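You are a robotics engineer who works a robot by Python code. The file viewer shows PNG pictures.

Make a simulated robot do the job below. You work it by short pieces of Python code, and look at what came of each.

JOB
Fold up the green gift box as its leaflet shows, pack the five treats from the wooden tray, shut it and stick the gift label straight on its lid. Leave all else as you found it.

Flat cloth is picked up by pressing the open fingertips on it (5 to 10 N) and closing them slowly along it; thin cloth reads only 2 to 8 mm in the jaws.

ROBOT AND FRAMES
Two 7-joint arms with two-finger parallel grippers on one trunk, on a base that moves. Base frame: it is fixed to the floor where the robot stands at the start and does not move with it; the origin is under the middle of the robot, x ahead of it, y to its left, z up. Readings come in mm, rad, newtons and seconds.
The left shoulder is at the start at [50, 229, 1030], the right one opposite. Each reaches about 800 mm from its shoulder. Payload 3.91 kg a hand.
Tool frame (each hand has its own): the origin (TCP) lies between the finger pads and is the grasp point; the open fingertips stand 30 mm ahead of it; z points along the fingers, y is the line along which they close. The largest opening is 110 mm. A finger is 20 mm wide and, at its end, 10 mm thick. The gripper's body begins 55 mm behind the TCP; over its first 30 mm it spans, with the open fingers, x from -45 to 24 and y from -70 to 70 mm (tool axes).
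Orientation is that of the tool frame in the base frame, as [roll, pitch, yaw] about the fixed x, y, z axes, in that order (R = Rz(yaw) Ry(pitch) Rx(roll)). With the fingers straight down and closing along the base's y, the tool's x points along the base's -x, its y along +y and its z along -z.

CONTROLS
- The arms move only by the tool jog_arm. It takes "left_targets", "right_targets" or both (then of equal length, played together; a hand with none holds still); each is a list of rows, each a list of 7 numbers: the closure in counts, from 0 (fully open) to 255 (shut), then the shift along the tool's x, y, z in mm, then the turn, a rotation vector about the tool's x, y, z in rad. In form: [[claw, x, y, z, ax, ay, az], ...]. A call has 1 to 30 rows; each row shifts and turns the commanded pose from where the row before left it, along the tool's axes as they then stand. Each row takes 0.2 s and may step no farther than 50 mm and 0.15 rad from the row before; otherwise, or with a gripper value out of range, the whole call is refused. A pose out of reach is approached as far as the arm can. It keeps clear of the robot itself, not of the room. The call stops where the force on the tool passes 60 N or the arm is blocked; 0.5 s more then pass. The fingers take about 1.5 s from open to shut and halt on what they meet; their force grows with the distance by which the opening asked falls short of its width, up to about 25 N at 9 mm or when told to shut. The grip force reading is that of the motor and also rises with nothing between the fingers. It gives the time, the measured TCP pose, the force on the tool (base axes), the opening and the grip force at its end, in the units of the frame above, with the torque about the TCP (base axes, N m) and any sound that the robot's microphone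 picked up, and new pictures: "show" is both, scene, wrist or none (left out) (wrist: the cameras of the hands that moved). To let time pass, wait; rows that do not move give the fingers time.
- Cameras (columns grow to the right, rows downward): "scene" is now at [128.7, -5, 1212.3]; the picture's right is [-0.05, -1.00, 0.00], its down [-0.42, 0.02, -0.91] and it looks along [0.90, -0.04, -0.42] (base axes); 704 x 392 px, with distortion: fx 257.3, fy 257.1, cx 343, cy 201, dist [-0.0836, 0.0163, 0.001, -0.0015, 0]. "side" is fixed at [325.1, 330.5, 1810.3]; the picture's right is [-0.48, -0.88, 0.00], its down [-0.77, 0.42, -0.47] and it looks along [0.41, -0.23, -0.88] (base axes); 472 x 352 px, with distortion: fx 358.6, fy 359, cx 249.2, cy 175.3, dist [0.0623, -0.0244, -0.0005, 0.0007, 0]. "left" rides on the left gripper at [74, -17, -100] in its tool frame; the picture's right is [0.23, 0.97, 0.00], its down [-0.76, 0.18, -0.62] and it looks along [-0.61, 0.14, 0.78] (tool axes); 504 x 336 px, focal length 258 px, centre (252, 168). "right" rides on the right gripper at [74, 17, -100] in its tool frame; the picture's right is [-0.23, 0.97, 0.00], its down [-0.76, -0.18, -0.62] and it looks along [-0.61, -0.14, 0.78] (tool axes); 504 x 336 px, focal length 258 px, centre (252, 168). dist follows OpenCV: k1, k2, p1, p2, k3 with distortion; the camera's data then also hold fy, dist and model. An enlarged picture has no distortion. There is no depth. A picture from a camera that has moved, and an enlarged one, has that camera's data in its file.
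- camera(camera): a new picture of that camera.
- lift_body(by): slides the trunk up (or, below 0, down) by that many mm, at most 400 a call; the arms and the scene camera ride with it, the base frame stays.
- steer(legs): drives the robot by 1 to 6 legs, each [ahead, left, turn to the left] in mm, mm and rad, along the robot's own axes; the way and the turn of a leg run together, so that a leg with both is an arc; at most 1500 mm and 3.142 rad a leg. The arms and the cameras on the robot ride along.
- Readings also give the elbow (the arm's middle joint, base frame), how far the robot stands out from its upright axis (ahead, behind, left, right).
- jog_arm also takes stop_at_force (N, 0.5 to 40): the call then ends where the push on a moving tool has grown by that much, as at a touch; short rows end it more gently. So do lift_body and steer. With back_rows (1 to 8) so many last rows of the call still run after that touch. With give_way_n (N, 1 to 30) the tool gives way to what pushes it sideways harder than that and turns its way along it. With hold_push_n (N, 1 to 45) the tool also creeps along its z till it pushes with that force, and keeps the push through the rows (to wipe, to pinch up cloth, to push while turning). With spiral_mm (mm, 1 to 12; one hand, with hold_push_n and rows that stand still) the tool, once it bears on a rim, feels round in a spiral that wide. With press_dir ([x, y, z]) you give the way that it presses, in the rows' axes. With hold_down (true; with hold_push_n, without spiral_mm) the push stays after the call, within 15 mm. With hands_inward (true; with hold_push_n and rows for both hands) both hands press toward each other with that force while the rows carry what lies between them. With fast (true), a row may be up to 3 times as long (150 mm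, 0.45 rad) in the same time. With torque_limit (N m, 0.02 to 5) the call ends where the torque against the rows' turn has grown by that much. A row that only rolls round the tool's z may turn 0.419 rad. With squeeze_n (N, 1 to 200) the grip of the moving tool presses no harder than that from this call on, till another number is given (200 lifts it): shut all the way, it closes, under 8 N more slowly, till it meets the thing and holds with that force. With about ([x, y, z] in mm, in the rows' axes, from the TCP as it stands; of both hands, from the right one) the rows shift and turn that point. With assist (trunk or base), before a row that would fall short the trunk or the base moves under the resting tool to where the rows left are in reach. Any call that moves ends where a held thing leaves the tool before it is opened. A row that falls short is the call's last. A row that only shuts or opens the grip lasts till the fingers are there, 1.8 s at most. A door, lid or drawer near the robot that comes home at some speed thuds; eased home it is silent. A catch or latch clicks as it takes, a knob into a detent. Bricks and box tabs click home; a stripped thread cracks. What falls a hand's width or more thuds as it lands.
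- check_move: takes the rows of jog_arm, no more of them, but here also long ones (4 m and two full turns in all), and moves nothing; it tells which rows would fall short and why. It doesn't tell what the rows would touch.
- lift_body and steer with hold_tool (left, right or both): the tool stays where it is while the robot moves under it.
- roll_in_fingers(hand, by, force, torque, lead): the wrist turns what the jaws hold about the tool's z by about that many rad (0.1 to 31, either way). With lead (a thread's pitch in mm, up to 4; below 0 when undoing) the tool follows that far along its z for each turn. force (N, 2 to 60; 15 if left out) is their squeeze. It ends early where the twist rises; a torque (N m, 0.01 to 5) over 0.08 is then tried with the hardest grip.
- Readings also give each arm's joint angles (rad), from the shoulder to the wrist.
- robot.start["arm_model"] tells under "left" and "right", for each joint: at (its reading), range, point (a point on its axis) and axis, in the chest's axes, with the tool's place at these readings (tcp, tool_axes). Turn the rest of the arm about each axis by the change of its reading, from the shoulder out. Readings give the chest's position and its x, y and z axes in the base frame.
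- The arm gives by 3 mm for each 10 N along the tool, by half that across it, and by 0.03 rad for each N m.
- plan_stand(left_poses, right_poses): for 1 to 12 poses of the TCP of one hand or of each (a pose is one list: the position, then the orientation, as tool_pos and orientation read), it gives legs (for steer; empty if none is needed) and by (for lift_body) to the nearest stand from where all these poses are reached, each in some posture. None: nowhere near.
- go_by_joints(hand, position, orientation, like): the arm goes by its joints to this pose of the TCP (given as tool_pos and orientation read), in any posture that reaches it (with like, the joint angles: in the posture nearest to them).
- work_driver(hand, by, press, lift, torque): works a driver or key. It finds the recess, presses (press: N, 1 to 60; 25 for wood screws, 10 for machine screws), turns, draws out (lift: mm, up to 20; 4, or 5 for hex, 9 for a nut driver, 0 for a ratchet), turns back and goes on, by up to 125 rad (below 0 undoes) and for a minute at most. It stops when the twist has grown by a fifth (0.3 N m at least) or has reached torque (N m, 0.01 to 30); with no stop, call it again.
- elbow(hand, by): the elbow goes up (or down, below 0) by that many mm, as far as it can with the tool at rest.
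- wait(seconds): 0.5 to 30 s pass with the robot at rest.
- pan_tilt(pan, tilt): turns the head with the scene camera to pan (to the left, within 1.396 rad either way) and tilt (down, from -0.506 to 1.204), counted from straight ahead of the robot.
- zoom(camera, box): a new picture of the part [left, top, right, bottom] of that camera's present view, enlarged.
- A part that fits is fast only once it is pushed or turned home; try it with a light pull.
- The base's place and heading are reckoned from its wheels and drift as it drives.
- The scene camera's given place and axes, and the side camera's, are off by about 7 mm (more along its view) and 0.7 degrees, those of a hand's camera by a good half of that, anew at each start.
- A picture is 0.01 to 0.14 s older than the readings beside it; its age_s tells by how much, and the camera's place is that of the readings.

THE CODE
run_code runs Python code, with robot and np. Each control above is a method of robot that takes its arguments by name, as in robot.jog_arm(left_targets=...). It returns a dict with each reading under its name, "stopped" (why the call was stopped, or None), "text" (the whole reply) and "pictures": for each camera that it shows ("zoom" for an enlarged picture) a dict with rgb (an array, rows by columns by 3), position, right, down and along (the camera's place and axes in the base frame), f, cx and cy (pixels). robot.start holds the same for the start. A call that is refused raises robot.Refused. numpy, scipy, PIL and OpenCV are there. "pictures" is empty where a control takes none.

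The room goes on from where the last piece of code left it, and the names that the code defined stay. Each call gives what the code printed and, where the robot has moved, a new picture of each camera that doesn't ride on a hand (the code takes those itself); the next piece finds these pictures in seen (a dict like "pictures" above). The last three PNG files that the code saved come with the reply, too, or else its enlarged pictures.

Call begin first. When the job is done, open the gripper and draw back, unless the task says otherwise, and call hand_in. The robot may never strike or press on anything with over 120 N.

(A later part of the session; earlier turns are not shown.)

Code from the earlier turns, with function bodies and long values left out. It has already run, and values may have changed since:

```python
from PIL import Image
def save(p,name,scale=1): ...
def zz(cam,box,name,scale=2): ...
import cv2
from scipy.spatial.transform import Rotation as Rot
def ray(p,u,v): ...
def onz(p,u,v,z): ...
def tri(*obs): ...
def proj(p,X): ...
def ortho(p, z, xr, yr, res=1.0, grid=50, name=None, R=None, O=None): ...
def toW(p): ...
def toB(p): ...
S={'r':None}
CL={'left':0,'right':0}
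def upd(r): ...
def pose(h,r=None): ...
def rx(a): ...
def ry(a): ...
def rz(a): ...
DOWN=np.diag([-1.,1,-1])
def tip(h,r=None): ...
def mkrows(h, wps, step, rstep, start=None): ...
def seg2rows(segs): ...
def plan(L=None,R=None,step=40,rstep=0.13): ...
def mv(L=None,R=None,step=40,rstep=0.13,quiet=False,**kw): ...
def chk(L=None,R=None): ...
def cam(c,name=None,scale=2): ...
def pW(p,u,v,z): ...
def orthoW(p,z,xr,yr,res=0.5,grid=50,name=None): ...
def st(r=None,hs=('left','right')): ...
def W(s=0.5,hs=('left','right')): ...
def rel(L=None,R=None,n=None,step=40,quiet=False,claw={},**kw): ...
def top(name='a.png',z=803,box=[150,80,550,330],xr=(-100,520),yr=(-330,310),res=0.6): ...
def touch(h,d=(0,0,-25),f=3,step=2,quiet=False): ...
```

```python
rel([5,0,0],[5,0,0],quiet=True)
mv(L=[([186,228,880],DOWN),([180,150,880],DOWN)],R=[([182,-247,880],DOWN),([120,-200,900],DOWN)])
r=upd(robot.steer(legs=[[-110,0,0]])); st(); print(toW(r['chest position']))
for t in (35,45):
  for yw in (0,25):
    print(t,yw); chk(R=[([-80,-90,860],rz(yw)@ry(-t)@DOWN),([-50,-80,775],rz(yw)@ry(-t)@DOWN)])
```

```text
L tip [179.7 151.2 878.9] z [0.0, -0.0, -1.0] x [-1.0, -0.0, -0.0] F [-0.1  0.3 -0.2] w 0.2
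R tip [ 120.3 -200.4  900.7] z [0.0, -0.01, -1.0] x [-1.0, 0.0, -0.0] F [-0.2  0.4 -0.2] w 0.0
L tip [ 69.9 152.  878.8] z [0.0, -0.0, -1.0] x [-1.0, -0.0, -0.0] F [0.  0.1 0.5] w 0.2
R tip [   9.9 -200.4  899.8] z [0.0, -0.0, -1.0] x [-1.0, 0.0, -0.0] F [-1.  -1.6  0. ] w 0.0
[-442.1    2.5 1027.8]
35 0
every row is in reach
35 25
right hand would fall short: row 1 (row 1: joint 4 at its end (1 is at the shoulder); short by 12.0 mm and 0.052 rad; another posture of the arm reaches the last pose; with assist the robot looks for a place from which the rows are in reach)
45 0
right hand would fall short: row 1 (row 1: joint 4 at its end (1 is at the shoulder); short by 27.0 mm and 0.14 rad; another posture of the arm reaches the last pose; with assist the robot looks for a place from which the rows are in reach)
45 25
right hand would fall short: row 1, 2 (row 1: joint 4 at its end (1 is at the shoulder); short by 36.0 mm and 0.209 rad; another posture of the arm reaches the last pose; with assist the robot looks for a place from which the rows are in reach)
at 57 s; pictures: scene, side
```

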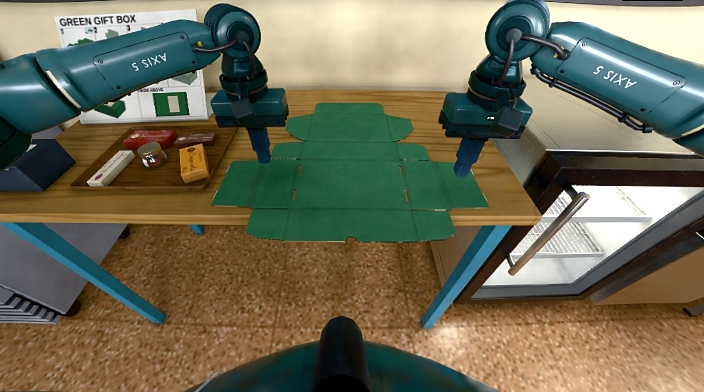

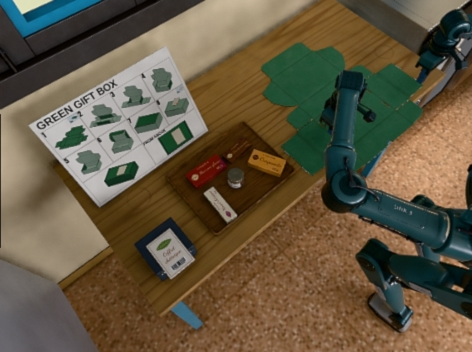

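```python
def press(h,xy,f=12,R=None,z0=818):
    k=h[0].upper(); R=pose(h)[1] if R is None else R
    t=tip(h)
    mv(**{k:[([xy[0],xy[1],t[2]],R),([xy[0],xy[1],z0],R)]},quiet=True)
    touch(h,(0,0,-26),quiet=True)
    for i in range(3):
        r=upd(robot.wait(seconds=0.5)); fz=r[h+'_contact_force'][2]
        if abs(fz-f)<2.5: break
        rel(**{k:[0,0,-(f-fz)*0.33]},quiet=True)
    st(None,[h])
press('left',(110,70),14,DOWN)
R35=ry(-35)@DOWN
mv(R=[([-20,-90,900],ry(-15)@DOWN),([-85,-85,850],R35),([-75,-85,785],R35)])
def fpush(h0,rad,phi,tilt,s=18,w=10):
    # 2D: u toward the hinge (push direction), z up; hinge at h0=(u,z); flap angle phi; finger tilt from vertical (tip toward +u)
    ph,tl=np.radians([phi,tilt])
    e=np.array([-np.cos(ph),np.sin(ph)]); nn=np.array([-np.sin(ph),-np.cos(ph)])
    d=np.array([np.sin(tl),-np.cos(tl)]); n=np.array([np.cos(tl),np.sin(tl)])
    if phi<=90-tilt: return np.array(h0)+rad*e+1.5*nn+s*d-w*n
    return np.array(h0)+(rad-s)*e+1.5*nn-w*n
def fw(phi,tilt,Y=-85,X0=14): 
    u,z=fpush((X0,801.5),77,phi,tilt); return ([u,Y,z],ry(-tilt)@DOWN)
mv(R=[fw(0,35)],step=5); W()
mv(R=[fw(5,35),fw(10,35)],step=5); W()
mv(R=[fw(15,35),fw(20,35)],step=5); W()
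zz('side',[250,40,430,175],'a.png',2);
```

```text
L tip [109.6  69.2 804. ] z [0.0, -0.0, -1.0] x [-1.0, -0.0, 0.0] F [ 0.2 -0.2  1.1] w 0.2
  >> ['stopped in row 11 (left hand): the force on the tool changed by as much as was asked; the commanded pose now l']
L tip [110.   69.1 803.9] z [0.0, -0.0, -1.0] x [-1.0, -0.0, -0.0] F [-1.2  0.8 12.3] w 0.2
R tip [-74.9 -84.1 786.6] z [0.58, 0.0, -0.82] x [-0.82, -0.0, -0.58] F [ 0.3 -1.4 -0.1] w 0.0
R tip [-60.7 -85.1 778.1] z [0.57, -0.01, -0.82] x [-0.82, 0.01, -0.57] F [-1.  -0.9 -0.9] w 0.0
L tip [110.1  69.1 803.9] z [0.0, -0.0, -1.0] x [-1.0, -0.0, -0.0] F [-1.5  0.4 12.4] w 0.2
R tip [-60.4 -85.  777.9] z [0.57, -0.01, -0.82] x [-0.82, 0.01, -0.57] F [-1.8  0.9 -0.2] w 0.0
R tip [-60.2 -86.9 793.2] z [0.57, -0.0, -0.82] x [-0.82, -0.0, -0.57] F [-1.4 -1.  -2.1] w 0.0
L tip [110.1  68.9 802.6] z [0.01, -0.0, -1.0] x [-1.0, -0.0, -0.0] F [-0.6  1.5 11.4] w 0.2
R tip [-60.  -86.9 793.3] z [0.57, -0.0, -0.82] x [-0.82, -0.0, -0.57] F [-2.4 -0.9 -1.1] w 0.0
R tip [-57.  -85.2 804.5] z [0.57, 0.0, -0.82] x [-0.82, 0.0, -0.57] F [-2.9 -1.1 -2.7] w 0.0
L tip [110.5  68.4 803.2] z [0.01, -0.0, -1.0] x [-1.0, -0.0, -0.01] F [ 1.3  0.  11.6] w 0.2
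R tip [-56.9 -85.3 804.6] z [0.57, -0.0, -0.82] x [-0.82, 0.0, -0.57] F [-2.6 -1.9 -2.8] w 0.0
at 71 s; pictures: scene, side, a.png
```

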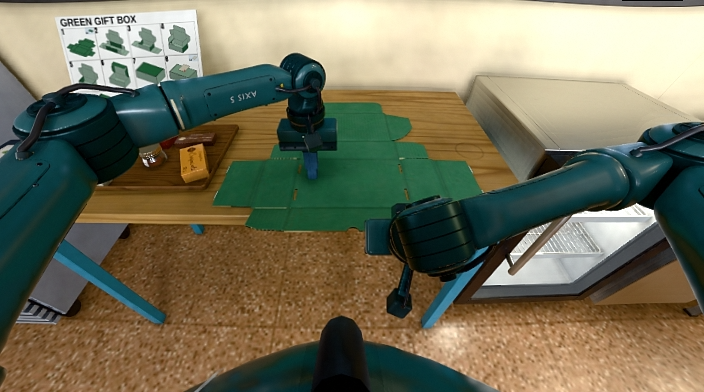

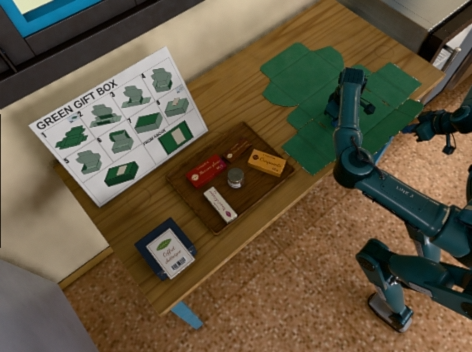

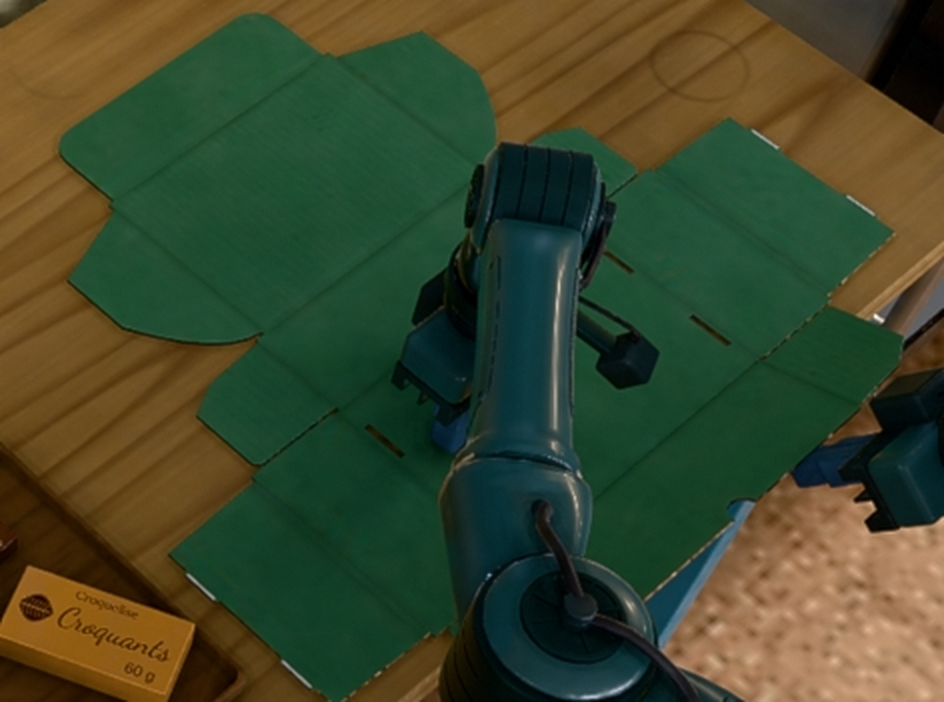

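```python
for a,t in ((30,33),(45,25),(60,15),(75,5),(90,0)):
    mv(R=[fw(a-7,t+2 if t>0 else 2),fw(a,t)],step=6,quiet=True); print(a); W(0.5,['right'])
st()
zz('side',[250,40,430,175],'a.png',2);
```

```text
30
R tip [-52.5 -84.6 819.2] z [0.54, 0.01, -0.84] x [-0.84, -0.0, -0.54] F [-3.  -1.1 -3.2] w 0.0
45
R tip [-42.5 -85.4 833.4] z [0.43, -0.0, -0.9] x [-0.9, -0.0, -0.43] F [-3.  -1.8 -2.8] w 0.0
60
R tip [-31.2 -85.6 848.1] z [0.26, -0.0, -0.97] x [-0.97, 0.0, -0.26] F [-3.4 -1.7 -1.5] w 0.0
75
R tip [-15.5 -82.5 857.6] z [0.09, 0.0, -1.0] x [-1.0, -0.01, -0.09] F [-2.3 -2.2 -0.6] w 0.0
90
R tip [  1.8 -87.1 861.8] z [0.0, 0.0, -1.0] x [-1.0, 0.0, -0.0] F [-3.9 -0.2  2.6] w 0.0
L tip [112.3  69.5 803.3] z [0.01, -0.01, -1.0] x [-1.0, -0.0, -0.01] F [ 4.1 -0.1 10.4] w 0.2
R tip [  1.8 -87.1 861.8] z [0.0, 0.0, -1.0] x [-1.0, 0.0, -0.0] F [-3.9 -0.2  2.6] w 0.0
at 80 s; pictures: scene, side, a.png
```

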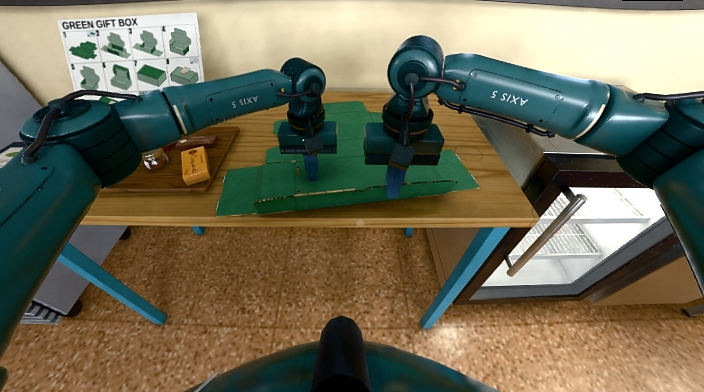

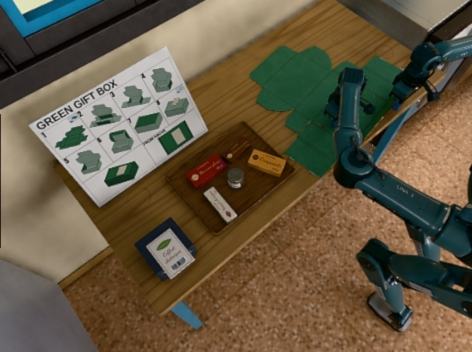

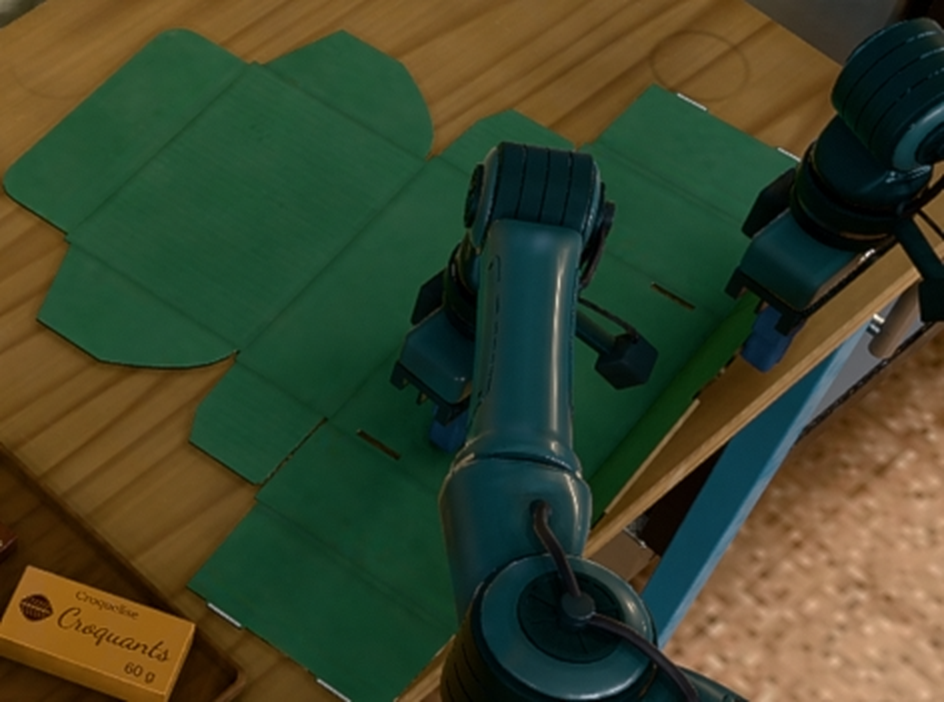

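```python
p1=zz('scene',[190,110,510,240],'a.png',2)
mv(R=[([-70,-87,870],),([-70,-200,900],)],step=15)
W(2)
p2=top('b.png',box=[170,70,530,270])
p3=zz('side',[250,40,430,175],'c.png',2);
```

```text
R tip [ -70.2 -198.5  899.2] z [0.0, 0.01, -1.0] x [-1.0, 0.0, -0.0] F [-0.1 -0.1 -0.5] w 0.0
L tip [112.3  69.5 803.3] z [0.01, -0.01, -1.0] x [-1.0, -0.0, -0.01] F [ 2.2  0.8 11.1] w 0.2
R tip [ -70.2 -198.   899.2] z [0.0, 0.01, -1.0] x [-1.0, 0.0, -0.0] F [-0.1  0.2  0.1] w 0.0
at 85 s; pictures: scene, side, a.png, b.png, c.png
```

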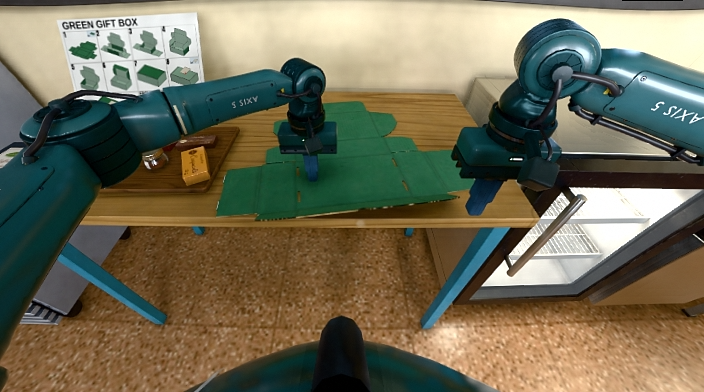

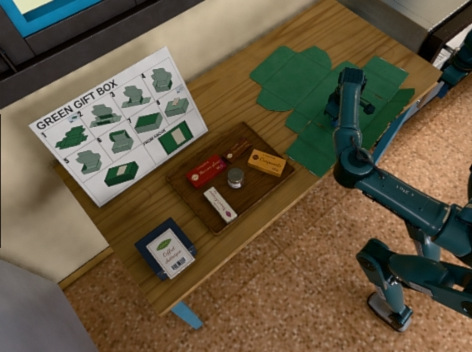

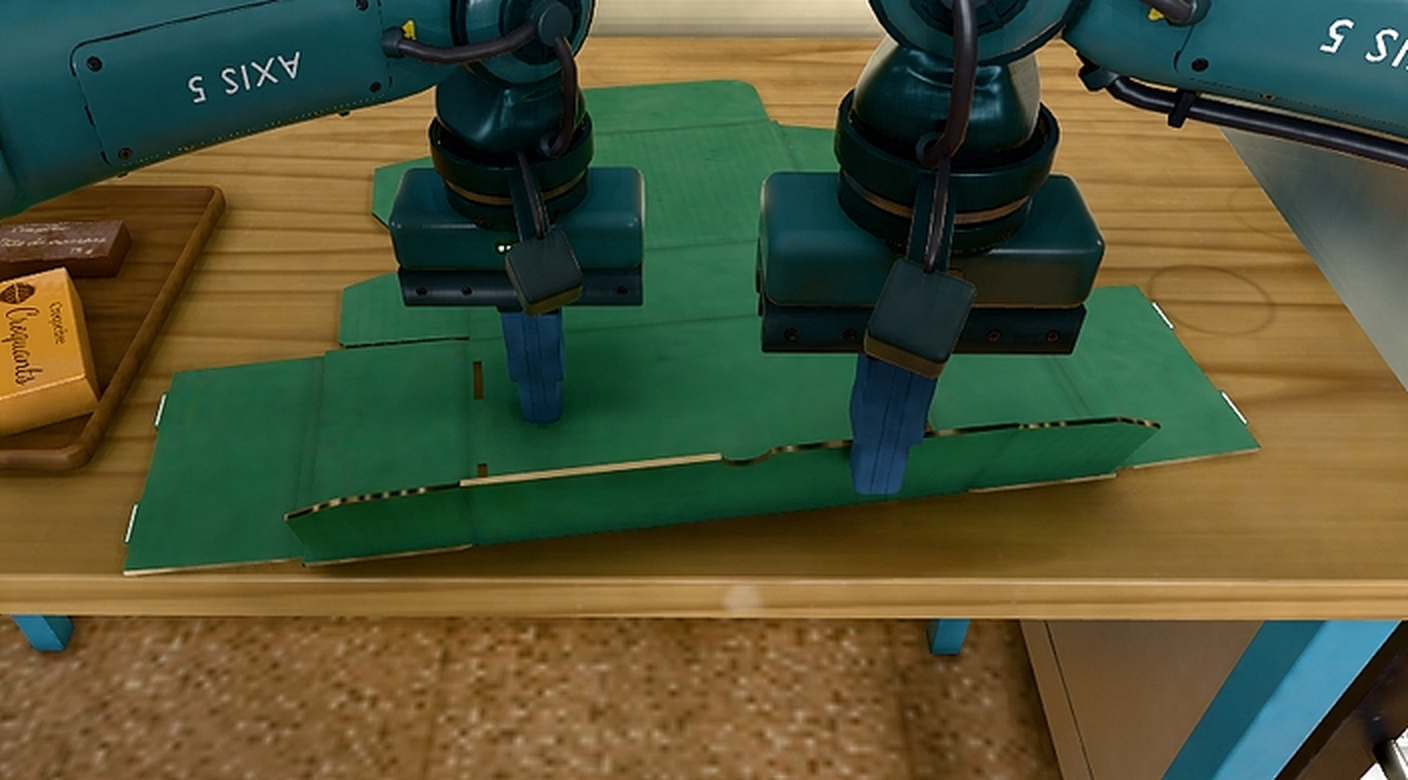

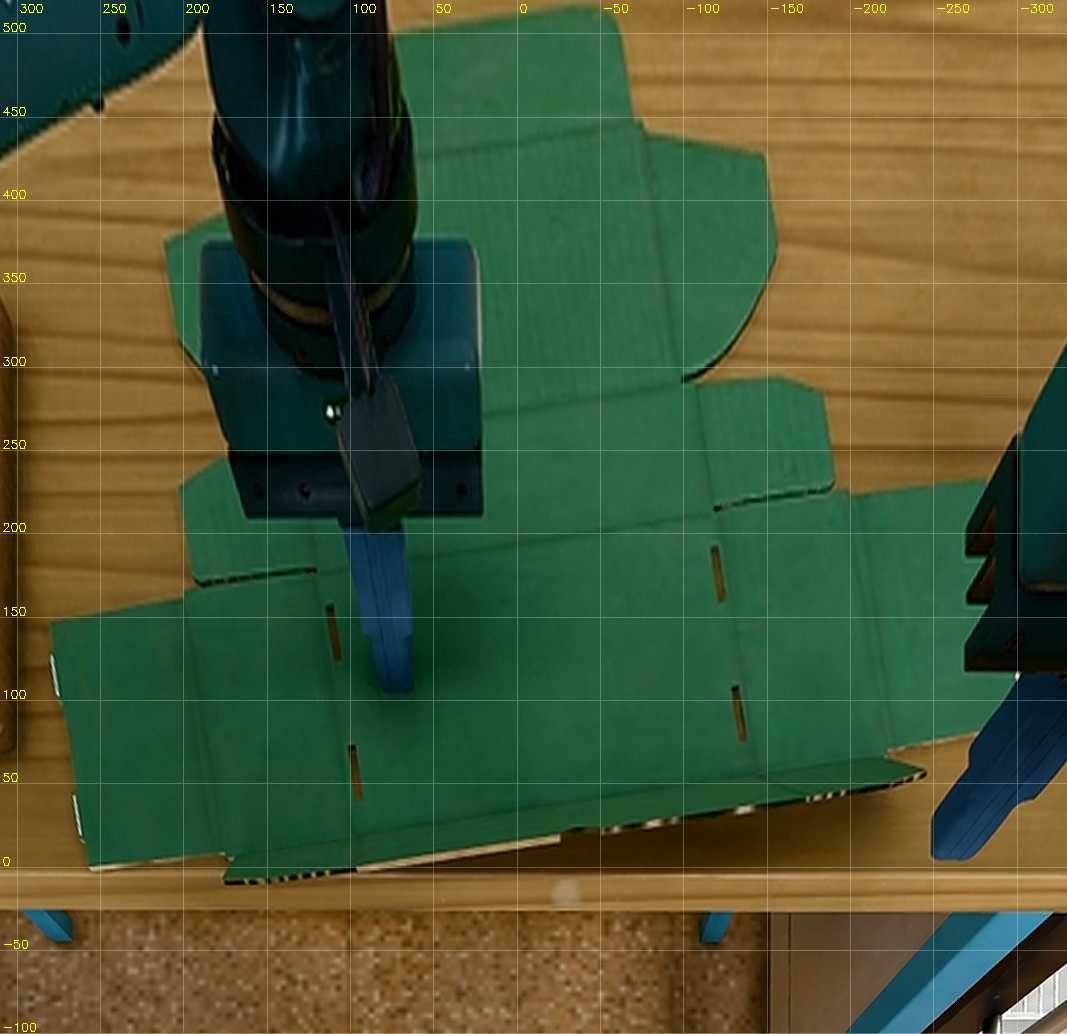

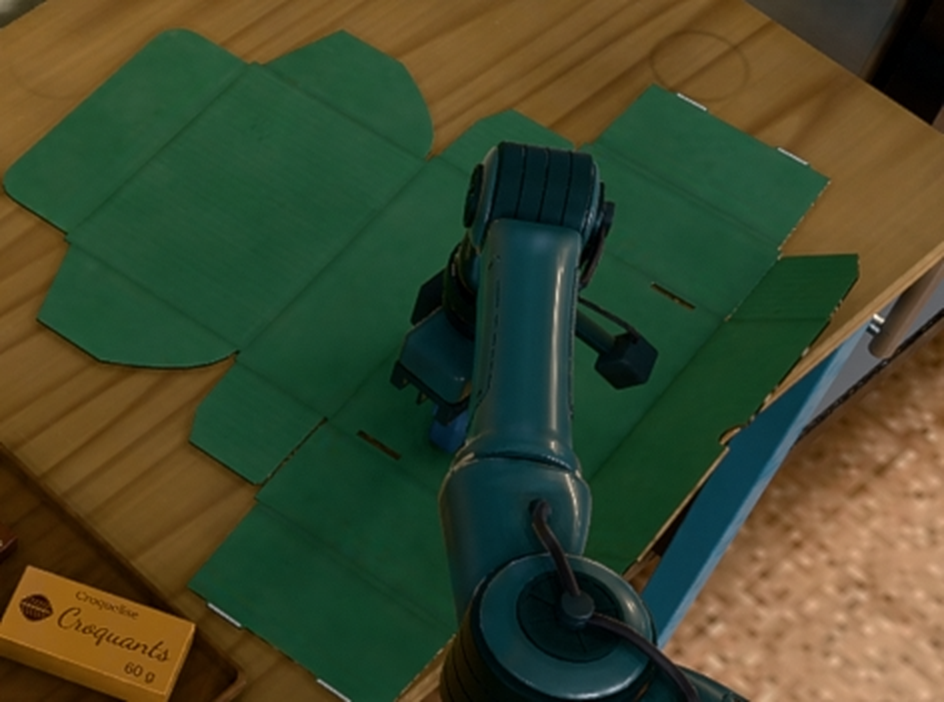

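```python
from scipy.optimize import least_squares
B=dict(x=115,y=-12,yaw=9,z=801.5,pitch=0,roll=0,F=45,Bk=0,lid=0,tuck=0,FL=0,FR=0,BL=0,BR=0,oL=0,oR=0,sL=0,sR=0,iL=0,iR=0,dL=0,dR=0)
def T(R=np.eye(3),t=(0,0,0)):
    M=np.eye(4);M[:3,:3]=R;M[:3,3]=t;return M
def child(P,org,dirdeg,ang): return P@T(t=(org[0],org[1],0))@T(rz(dirdeg))@T(ry(-ang))
def frames(b):
    base=T(rz(b['yaw'])@ry(b['pitch'])@rx(b['roll']),(b['x'],b['y'],b['z'])); f={'base':base}
    f['F']=child(base,(-80,0),180,b['F']); f['Bk']=child(base,(80,0),0,b['Bk'])
    f['lid']=child(f['Bk'],(79,0),0,b['lid']); f['tuck']=child(f['lid'],(155,0),0,b['tuck'])
    for k,s in (('L',1),('R',-1)):
        f['F'+k]=child(f['F'],(0,-s*119),-s*90,b['F'+k]); f['B'+k]=child(f['Bk'],(0,s*119),s*90,b['B'+k])
        f['o'+k]=child(base,(0,s*122.5),s*90,b['o'+k]); f['s'+k]=child(f['o'+k],(78.5,0),0,b['s'+k]); f['i'+k]=child(f['s'+k],(6.5,0),0,b['i'+k])
        f['d'+k]=child(f['lid'],(0,s*110),s*90,b['d'+k])
    return f
def rect(l,w): return [(0,-w),(l,-w),(l,w),(0,w)]
ear=lambda s:[(0,2*s),(75,2*s),(75,59*s),(50,73*s),(0,76*s)]
dust=lambda s:[(0,2*s),(12,3*s),(35,15*s),(55,40*s),(71,68*s),(71,126*s),(0,149*s)]
POLY={'base':[(-80,-122.5),(80,-122.5),(80,122.5),(-80,122.5)],'F':rect(78,119),'Bk':rect(79,119),'lid':rect(155,110),'tuck':rect(73,107.5),
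 'FL':ear(1),'FR':ear(-1),'BL':ear(-1),'BR':ear(1),'dL':dust(-1),'dR':dust(1)}
for k in 'LR': POLY['o'+k]=rect(78.5,82);POLY['s'+k]=rect(6.5,76);POLY['i'+k]=rect(76,75)
def P3(k,u,v,w=0,b=None): return (frames(b or B)[k]@np.array([u,v,w,1.]))[:3]
def ovl(p,name,scale=2,b=None,keys=None):
    f=frames(b or B); im=np.ascontiguousarray(np.array(Image.fromarray(p['rgb']).resize((p['rgb'].shape[1]*scale,p['rgb'].shape[0]*scale),Image.LANCZOS)))
    for k,pl in POLY.items():
        if keys and k not in keys: continue
        X=np.array([(f[k]@np.array([u,v,0,1.]))[:3] for u,v in pl]); Xb=toB(X)
        if ((Xb-p['position'])@p['along']).min()<10: continue
        uv=(proj(p,Xb)+0.5)*scale-0.5
        cv2.polylines(im,[np.round(uv*8).astype(np.int32)],True,(255,0,255),1,cv2.LINE_AA,3)
    Image.fromarray(im).save(name)
def fit(obs,keys,b=None,scale=2):
    b=dict(b or B)
    def res(x):
        bb=dict(b); bb.update(zip(keys,x)); f=frames(bb); o=[]
        for p,k,(u,v),px in obs:
            X=toB((f[k]@np.array([u,v,0,1.]))[:3]); d=np.linalg.norm(X-p['position'])
            o+=((proj(p,X)[0]-((np.array(px)+0.5)/scale-0.5))*d/p['f']).tolist()
        return o
    s=least_squares(res,[b[k] for k in keys]); b.update(zip(keys,map(float,s.x)))
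    print({k:round(b[k],1) for k in keys},'res mm',s.fun); return b
b1=fit([(p1,'iL',(76,75),(126,573)),(p1,'iL',(76,-75),(173,374)),(p1,'iR',(76,-75),(1259,449)),(p1,'iR',(76,75),(1139,287)),(p1,'F',(78,-119),(461,483)),(p1,'FL',(75,59),(286,517)),(p1,'FR',(75,-59),(1159,425))],['x','y','yaw','F'])
B.update(b1)
b3=fit([(p3,'iL',(76,-75),(188,586)),(p3,'iR',(76,-75),(829,180)),(p3,'iR',(76,75),(653,85)),(p3,'FR',(75,-59),(858,255)),(p3,'F',(78,0),(735,437)),(p3,'dL',(71,-126),(38,319))],['x','y','yaw','F'])
B['F']=b3['F']
ovl(p3,'a.png',b=b3); ovl(p2,'b.png')
```

```text
{'x': 116.3, 'y': -12.1, 'yaw': 8.7, 'F': 66.2} res mm [-1.4  0.6  2.3 -0.8  2.3  0.9 -3.3 -0.7  0.1 -0.5 -0.1  0.2  0.2  0.4]
{'x': 114.8, 'y': -4.9, 'yaw': 9.0, 'F': 40.1} res mm [-2.5  0.8  4.4  0.7 -1.6 -2.   1.2 -1.   3.5 -0.9 -5.7  0.6]
at 85 s; pictures: a.png, b.png
```

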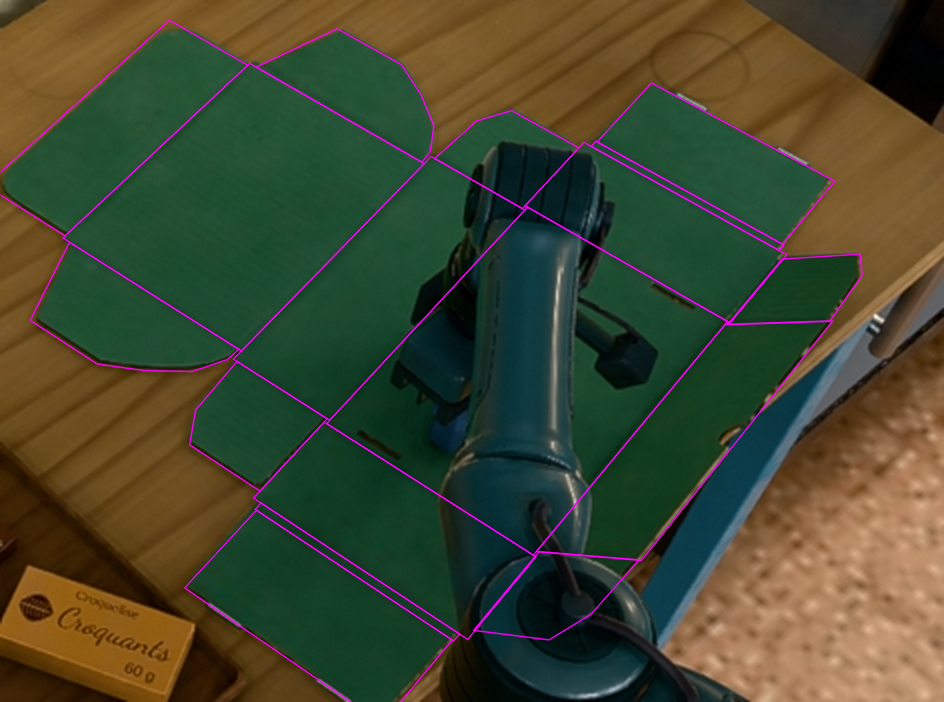

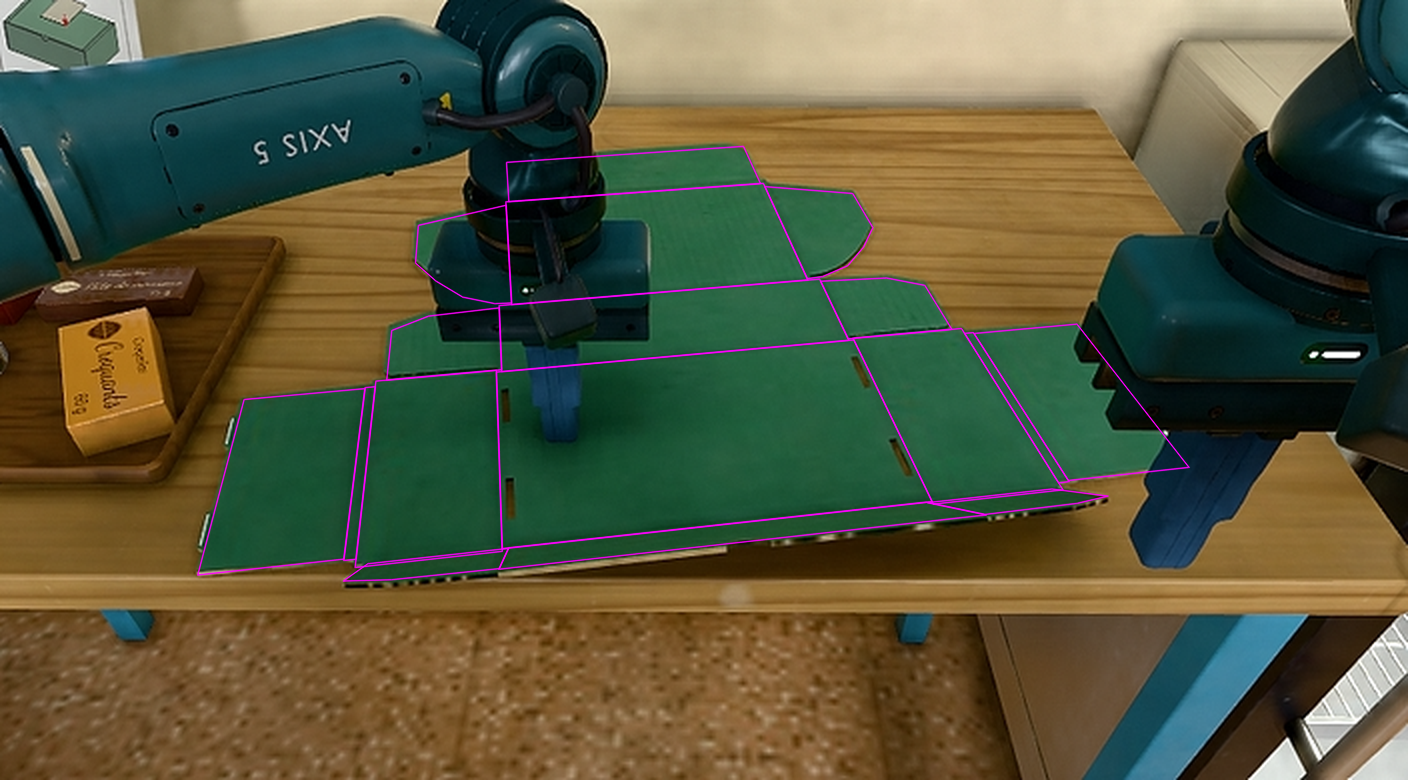

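```python
B['F']=41
def claw(w): return int(round(255*(1-w/110)))
def gripF(ang,b=None,v=0,u=30,dz=0):
    bb=dict(b or B); bb['F']=ang; M=frames(bb)['F']
    p=(M@np.array([u,v,0,1.]))[:3]+[0,0,dz]
    z=-M[:3,0]; x=-M[:3,1]; y=np.cross(z,x)
    return p,np.c_[x,y,z]
rel([0,0,50],quiet=True); mv(L=[([90,220,930],DOWN)])
p,Rg=gripF(41,v=40); print(p,Rg.round(2).tolist())
chk(R=[([-70,-150,930],rz(-80)@DOWN),(p-Rg[:,2]*75,Rg),(p,Rg),gripF(90,v=40),gripF(115,v=40),gripF(130,v=40)])
print(S['r']['right_joint angles'],S['r']['right_elbow'])
```

```text
L tip [ 89.6 218.2 932.7] z [0.0, -0.0, -1.0] x [-1.0, 0.0, -0.0] F [-0.5  0.1  0.6] w 0.2
[ 20.9 -67.2 821.2] [[-0.15, 0.65, 0.75], [0.99, 0.1, 0.11], [-0.0, 0.75, -0.66]]
right hand would fall short: row 7 (row 7: joint 6 at its end (1 is at the shoulder); short by 6.0 mm and 0.105 rad; no clear posture reaches the last pose from here; it does with the base 100.0 mm ahead and 0.0 to the left; it does with the tool turned by [0.401, -0.244, -0.244] rad about the base axes; with assist the robot looks for a place from which the rows are in reach)
[1.682, 0.946, -1.408, 2.117, -1.381, 1.747, -1.943] [639.7, -874.2, 1060.2]
at 87 s; pictures: scene, side
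```

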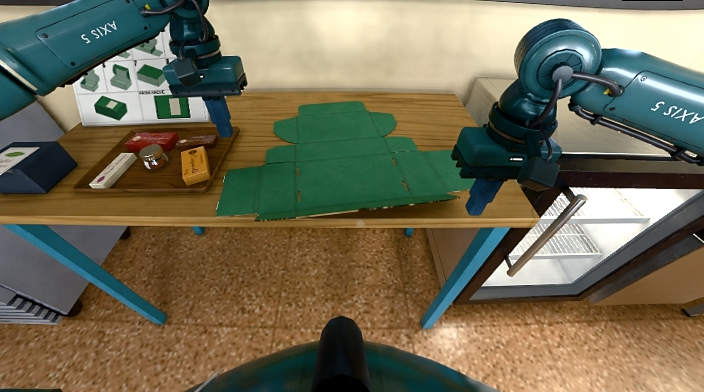

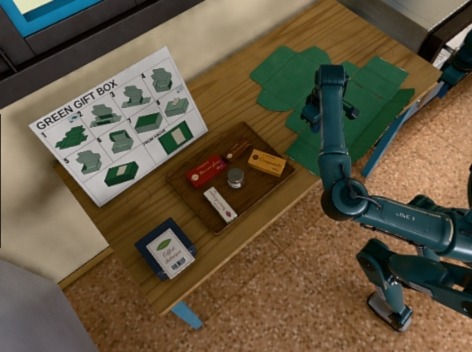

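```python
mv(R=[([-60,-150,930],rz(-80)@DOWN,claw(40)),(p-Rg[:,2]*70,Rg)])
mv(R=[(p-Rg[:,2]*70,Rg)])
pr=cam('right'); ovl(pr,'a.png')
mv(R=[(p,Rg)],step=8,stop_at_force=4)
pr=cam('right'); ovl(pr,'b.png')
```

```text
R tip [-31.2 -75.1 866.7] z [0.74, 0.11, -0.66] x [-0.15, 0.99, -0.0] F [-0.4  0.6 -0.6] w 40.0
R tip [-31.2 -75.  866.7] z [0.75, 0.11, -0.65] x [-0.15, 0.99, -0.01] F [ 0.4  0.1 -0.2] w 40.0
R tip [ 17.1 -68.8 823.3] z [0.74, 0.12, -0.66] x [-0.15, 0.99, 0.0] F [-0.4 -0.1  0.3] w 40.0
  >> ['stopped in row 9 (right hand): the force on the tool changed by as much as was asked; the commanded pose now l']
at 96 s; pictures: scene, side, a.png, b.png
```

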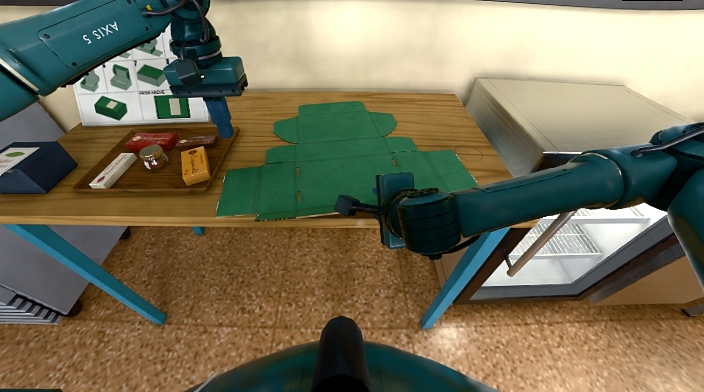

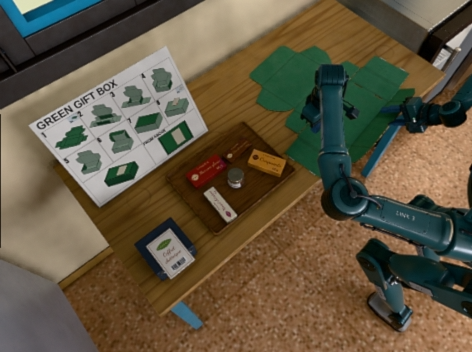

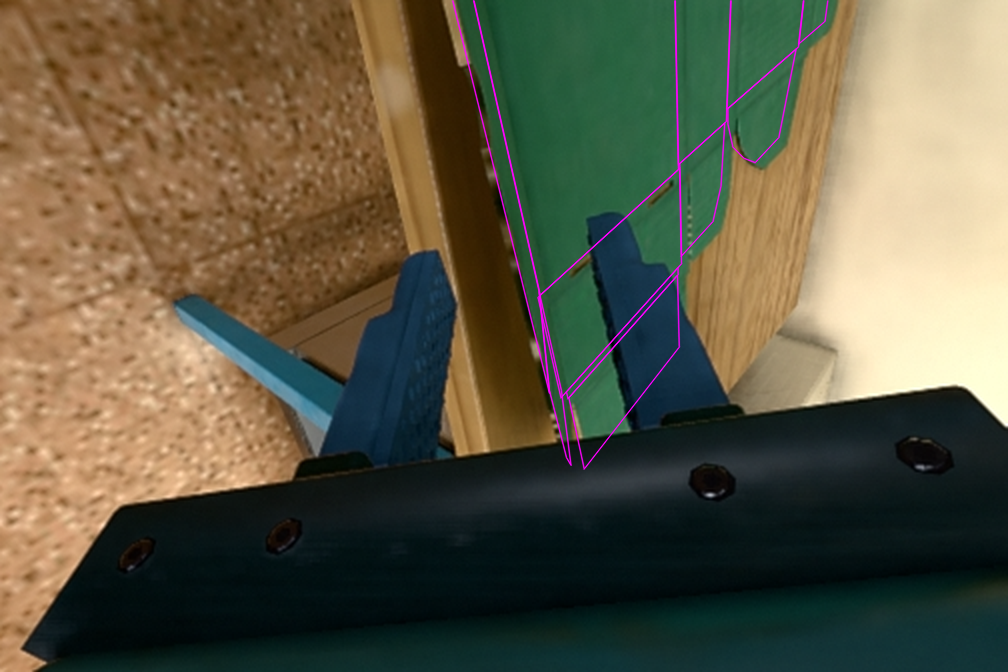

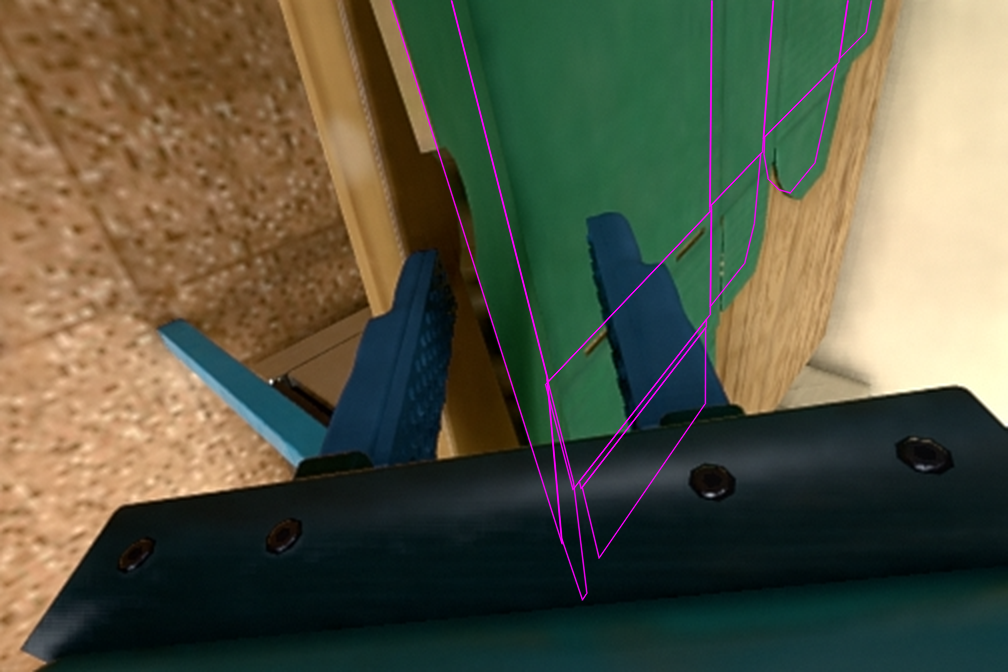

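```python
def grip(h,c,**kw):
    CL[h]=c; r=upd(robot.jog_arm(**{h+'_targets':[[c,0,0,0,0,0,0]]},**kw)); return r
grip('right',255); W(0.5,['right'])
def arc(h,c,axis,angs,dz=0):
    t=tip(h); R=pose(h)[1]; out=[]; axis=np.array(axis,float)/np.linalg.norm(axis)
    for a in angs:
        Q=Rot.from_rotvec(axis*np.radians(a)).as_matrix(); out.append((np.array(c)+Q@(t-np.array(c))+[0,0,dz],Q@R))
    return out
c=P3('base',-80,-40); ax=frames(B)['base'][:3,1]
wp=arc('right',c,ax,[10,20,30,40,49,58,66,74],dz=0.5)
mv(R=wp[:3],rstep=0.07); mv(R=wp[3:5],rstep=0.07); 
pr=cam('right','a.png')
mv(R=wp[5:],rstep=0.07); W(1,['right']); print(S['r']['right_torque'])
pr=cam('right','b.png')
zz('side',[250,40,430,175],'c.png',2);
```

```text
R tip [ 17.2 -69.  823.2] z [0.74, 0.12, -0.66] x [-0.15, 0.99, 0.0] F [ 0.9  0.6 -0.7] w 2.3
R tip [ 33.2 -67.  834.5] z [0.33, 0.05, -0.94] x [-0.15, 0.99, 0.0] F [ 0.5 -0.6  1.3] w 2.3
R tip [ 41.7 -63.2 834.9] z [-0.01, 0.0, -1.0] x [-0.15, 0.99, 0.01] F [-0.8  0.6  1.4] w 2.3
R tip [ 56.9 -63.4 832.4] z [-0.42, -0.06, -0.9] x [-0.14, 0.99, 0.0] F [ 0.1 -1.3  0.1] w 2.3
R tip [ 57.  -63.4 832.2] z [-0.42, -0.06, -0.91] x [-0.15, 0.99, 0.0] F [-0.1 -0.5  0.6] w 2.3
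[0.05, -0.16, -0.01]
at 105 s; pictures: scene, side, a.png, b.png, c.png
```

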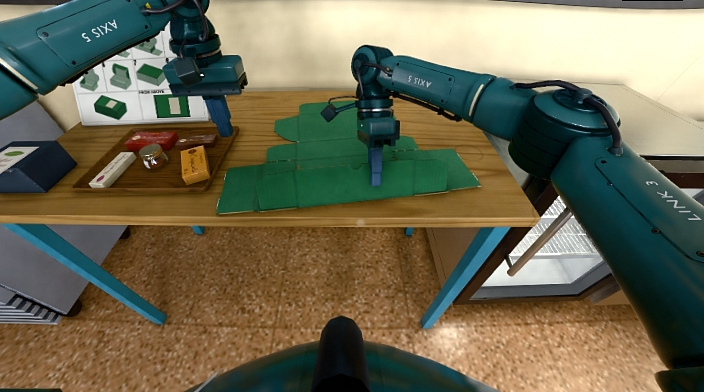

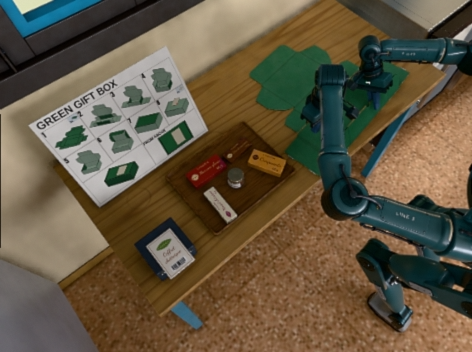

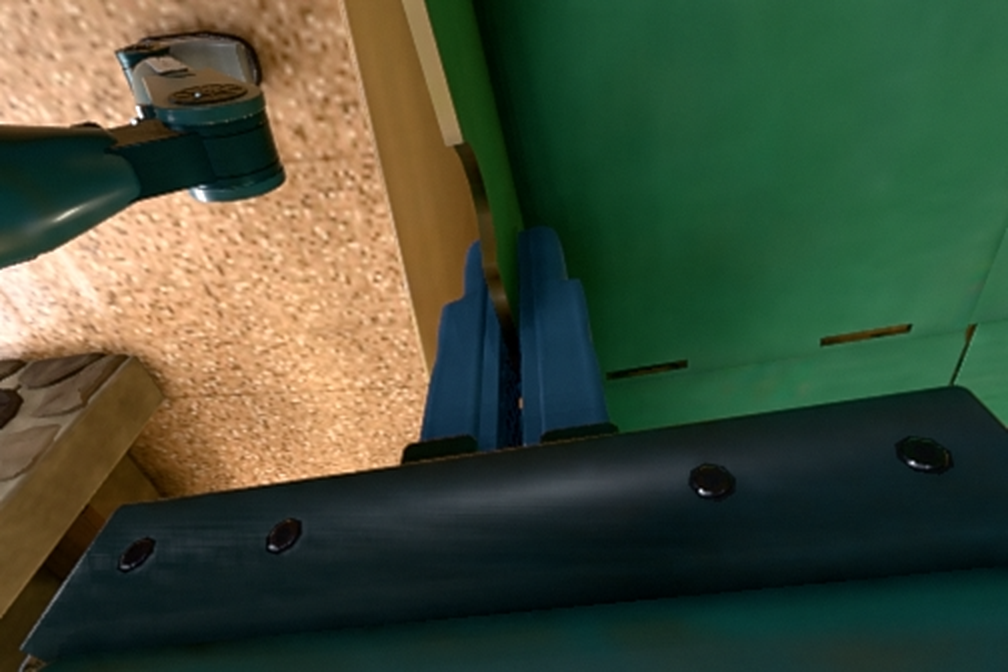

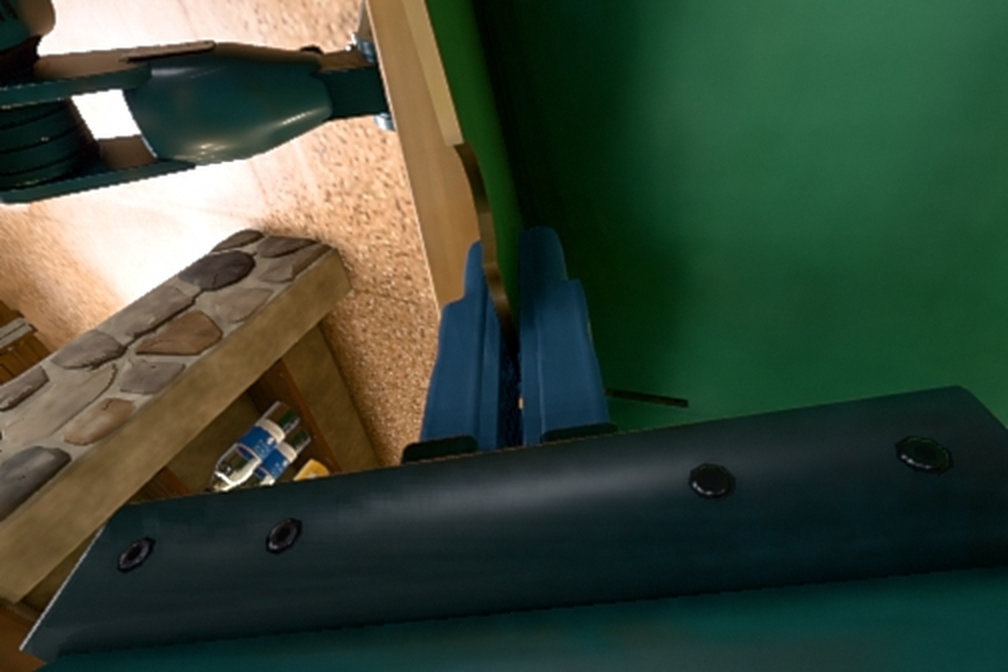

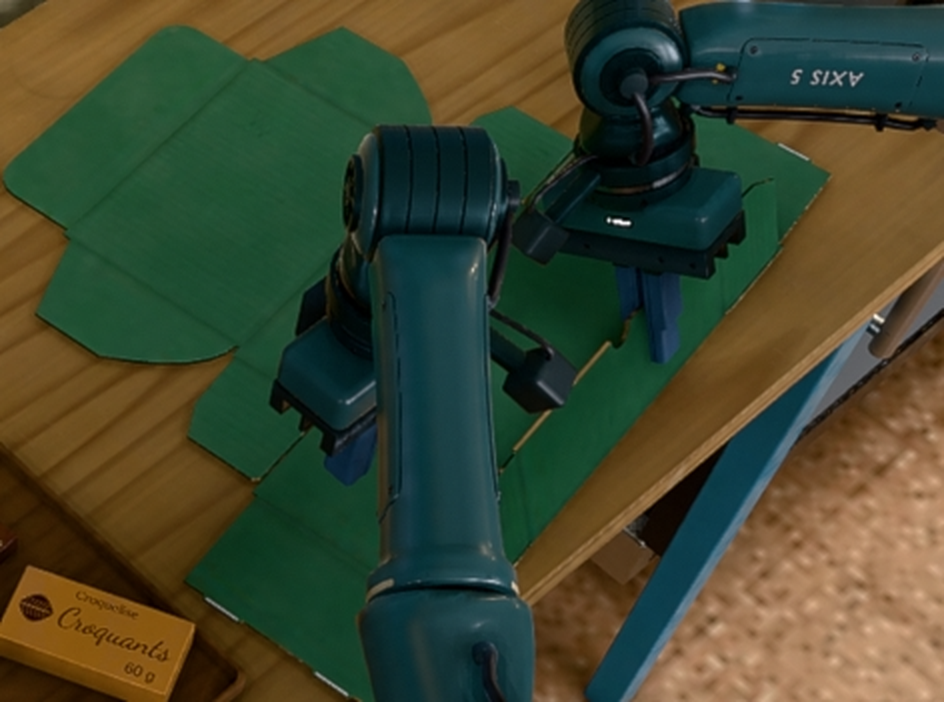

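```python
RF=rz(-90)@DOWN
mv(R=arc('right',c,ax,[-12,-25],dz=0.3),rstep=0.07)
t=tip('right')
mv(R=[([t[0],t[1],t[2]+0.5],RF)],rstep=0.03)
grip('right',claw(50)); W(1,['right'])
pr=cam('right','a.png')
mv(R=[([t[0],t[1],900],RF),([0,-260,930],RF)])
p3=zz('side',[250,40,430,175],'c.png',2);
p2=zz('scene',[190,90,510,240],'b.png',2);
```

```text
R tip [ 42.3 -65.8 836.1] z [-0.0, 0.0, -1.0] x [-0.15, 0.99, 0.0] F [-0.6 -0.2  0. ] w 2.3
R tip [ 42.3 -65.5 836.5] z [0.01, -0.0, -1.0] x [-0.0, 1.0, -0.0] F [ 0.1 -0.6 -0.4] w 2.3
R tip [ 42.3 -65.4 836.4] z [0.0, 0.0, -1.0] x [-0.0, 1.0, 0.0] F [0.1 0.1 0.4] w 50.2
R tip [   1.2 -261.   931.8] z [-0.0, 0.0, -1.0] x [-0.0, 1.0, 0.0] F [-0.2 -0.8  0.5] w 50.2
at 112 s; pictures: scene, side, a.png, c.png, b.png
```

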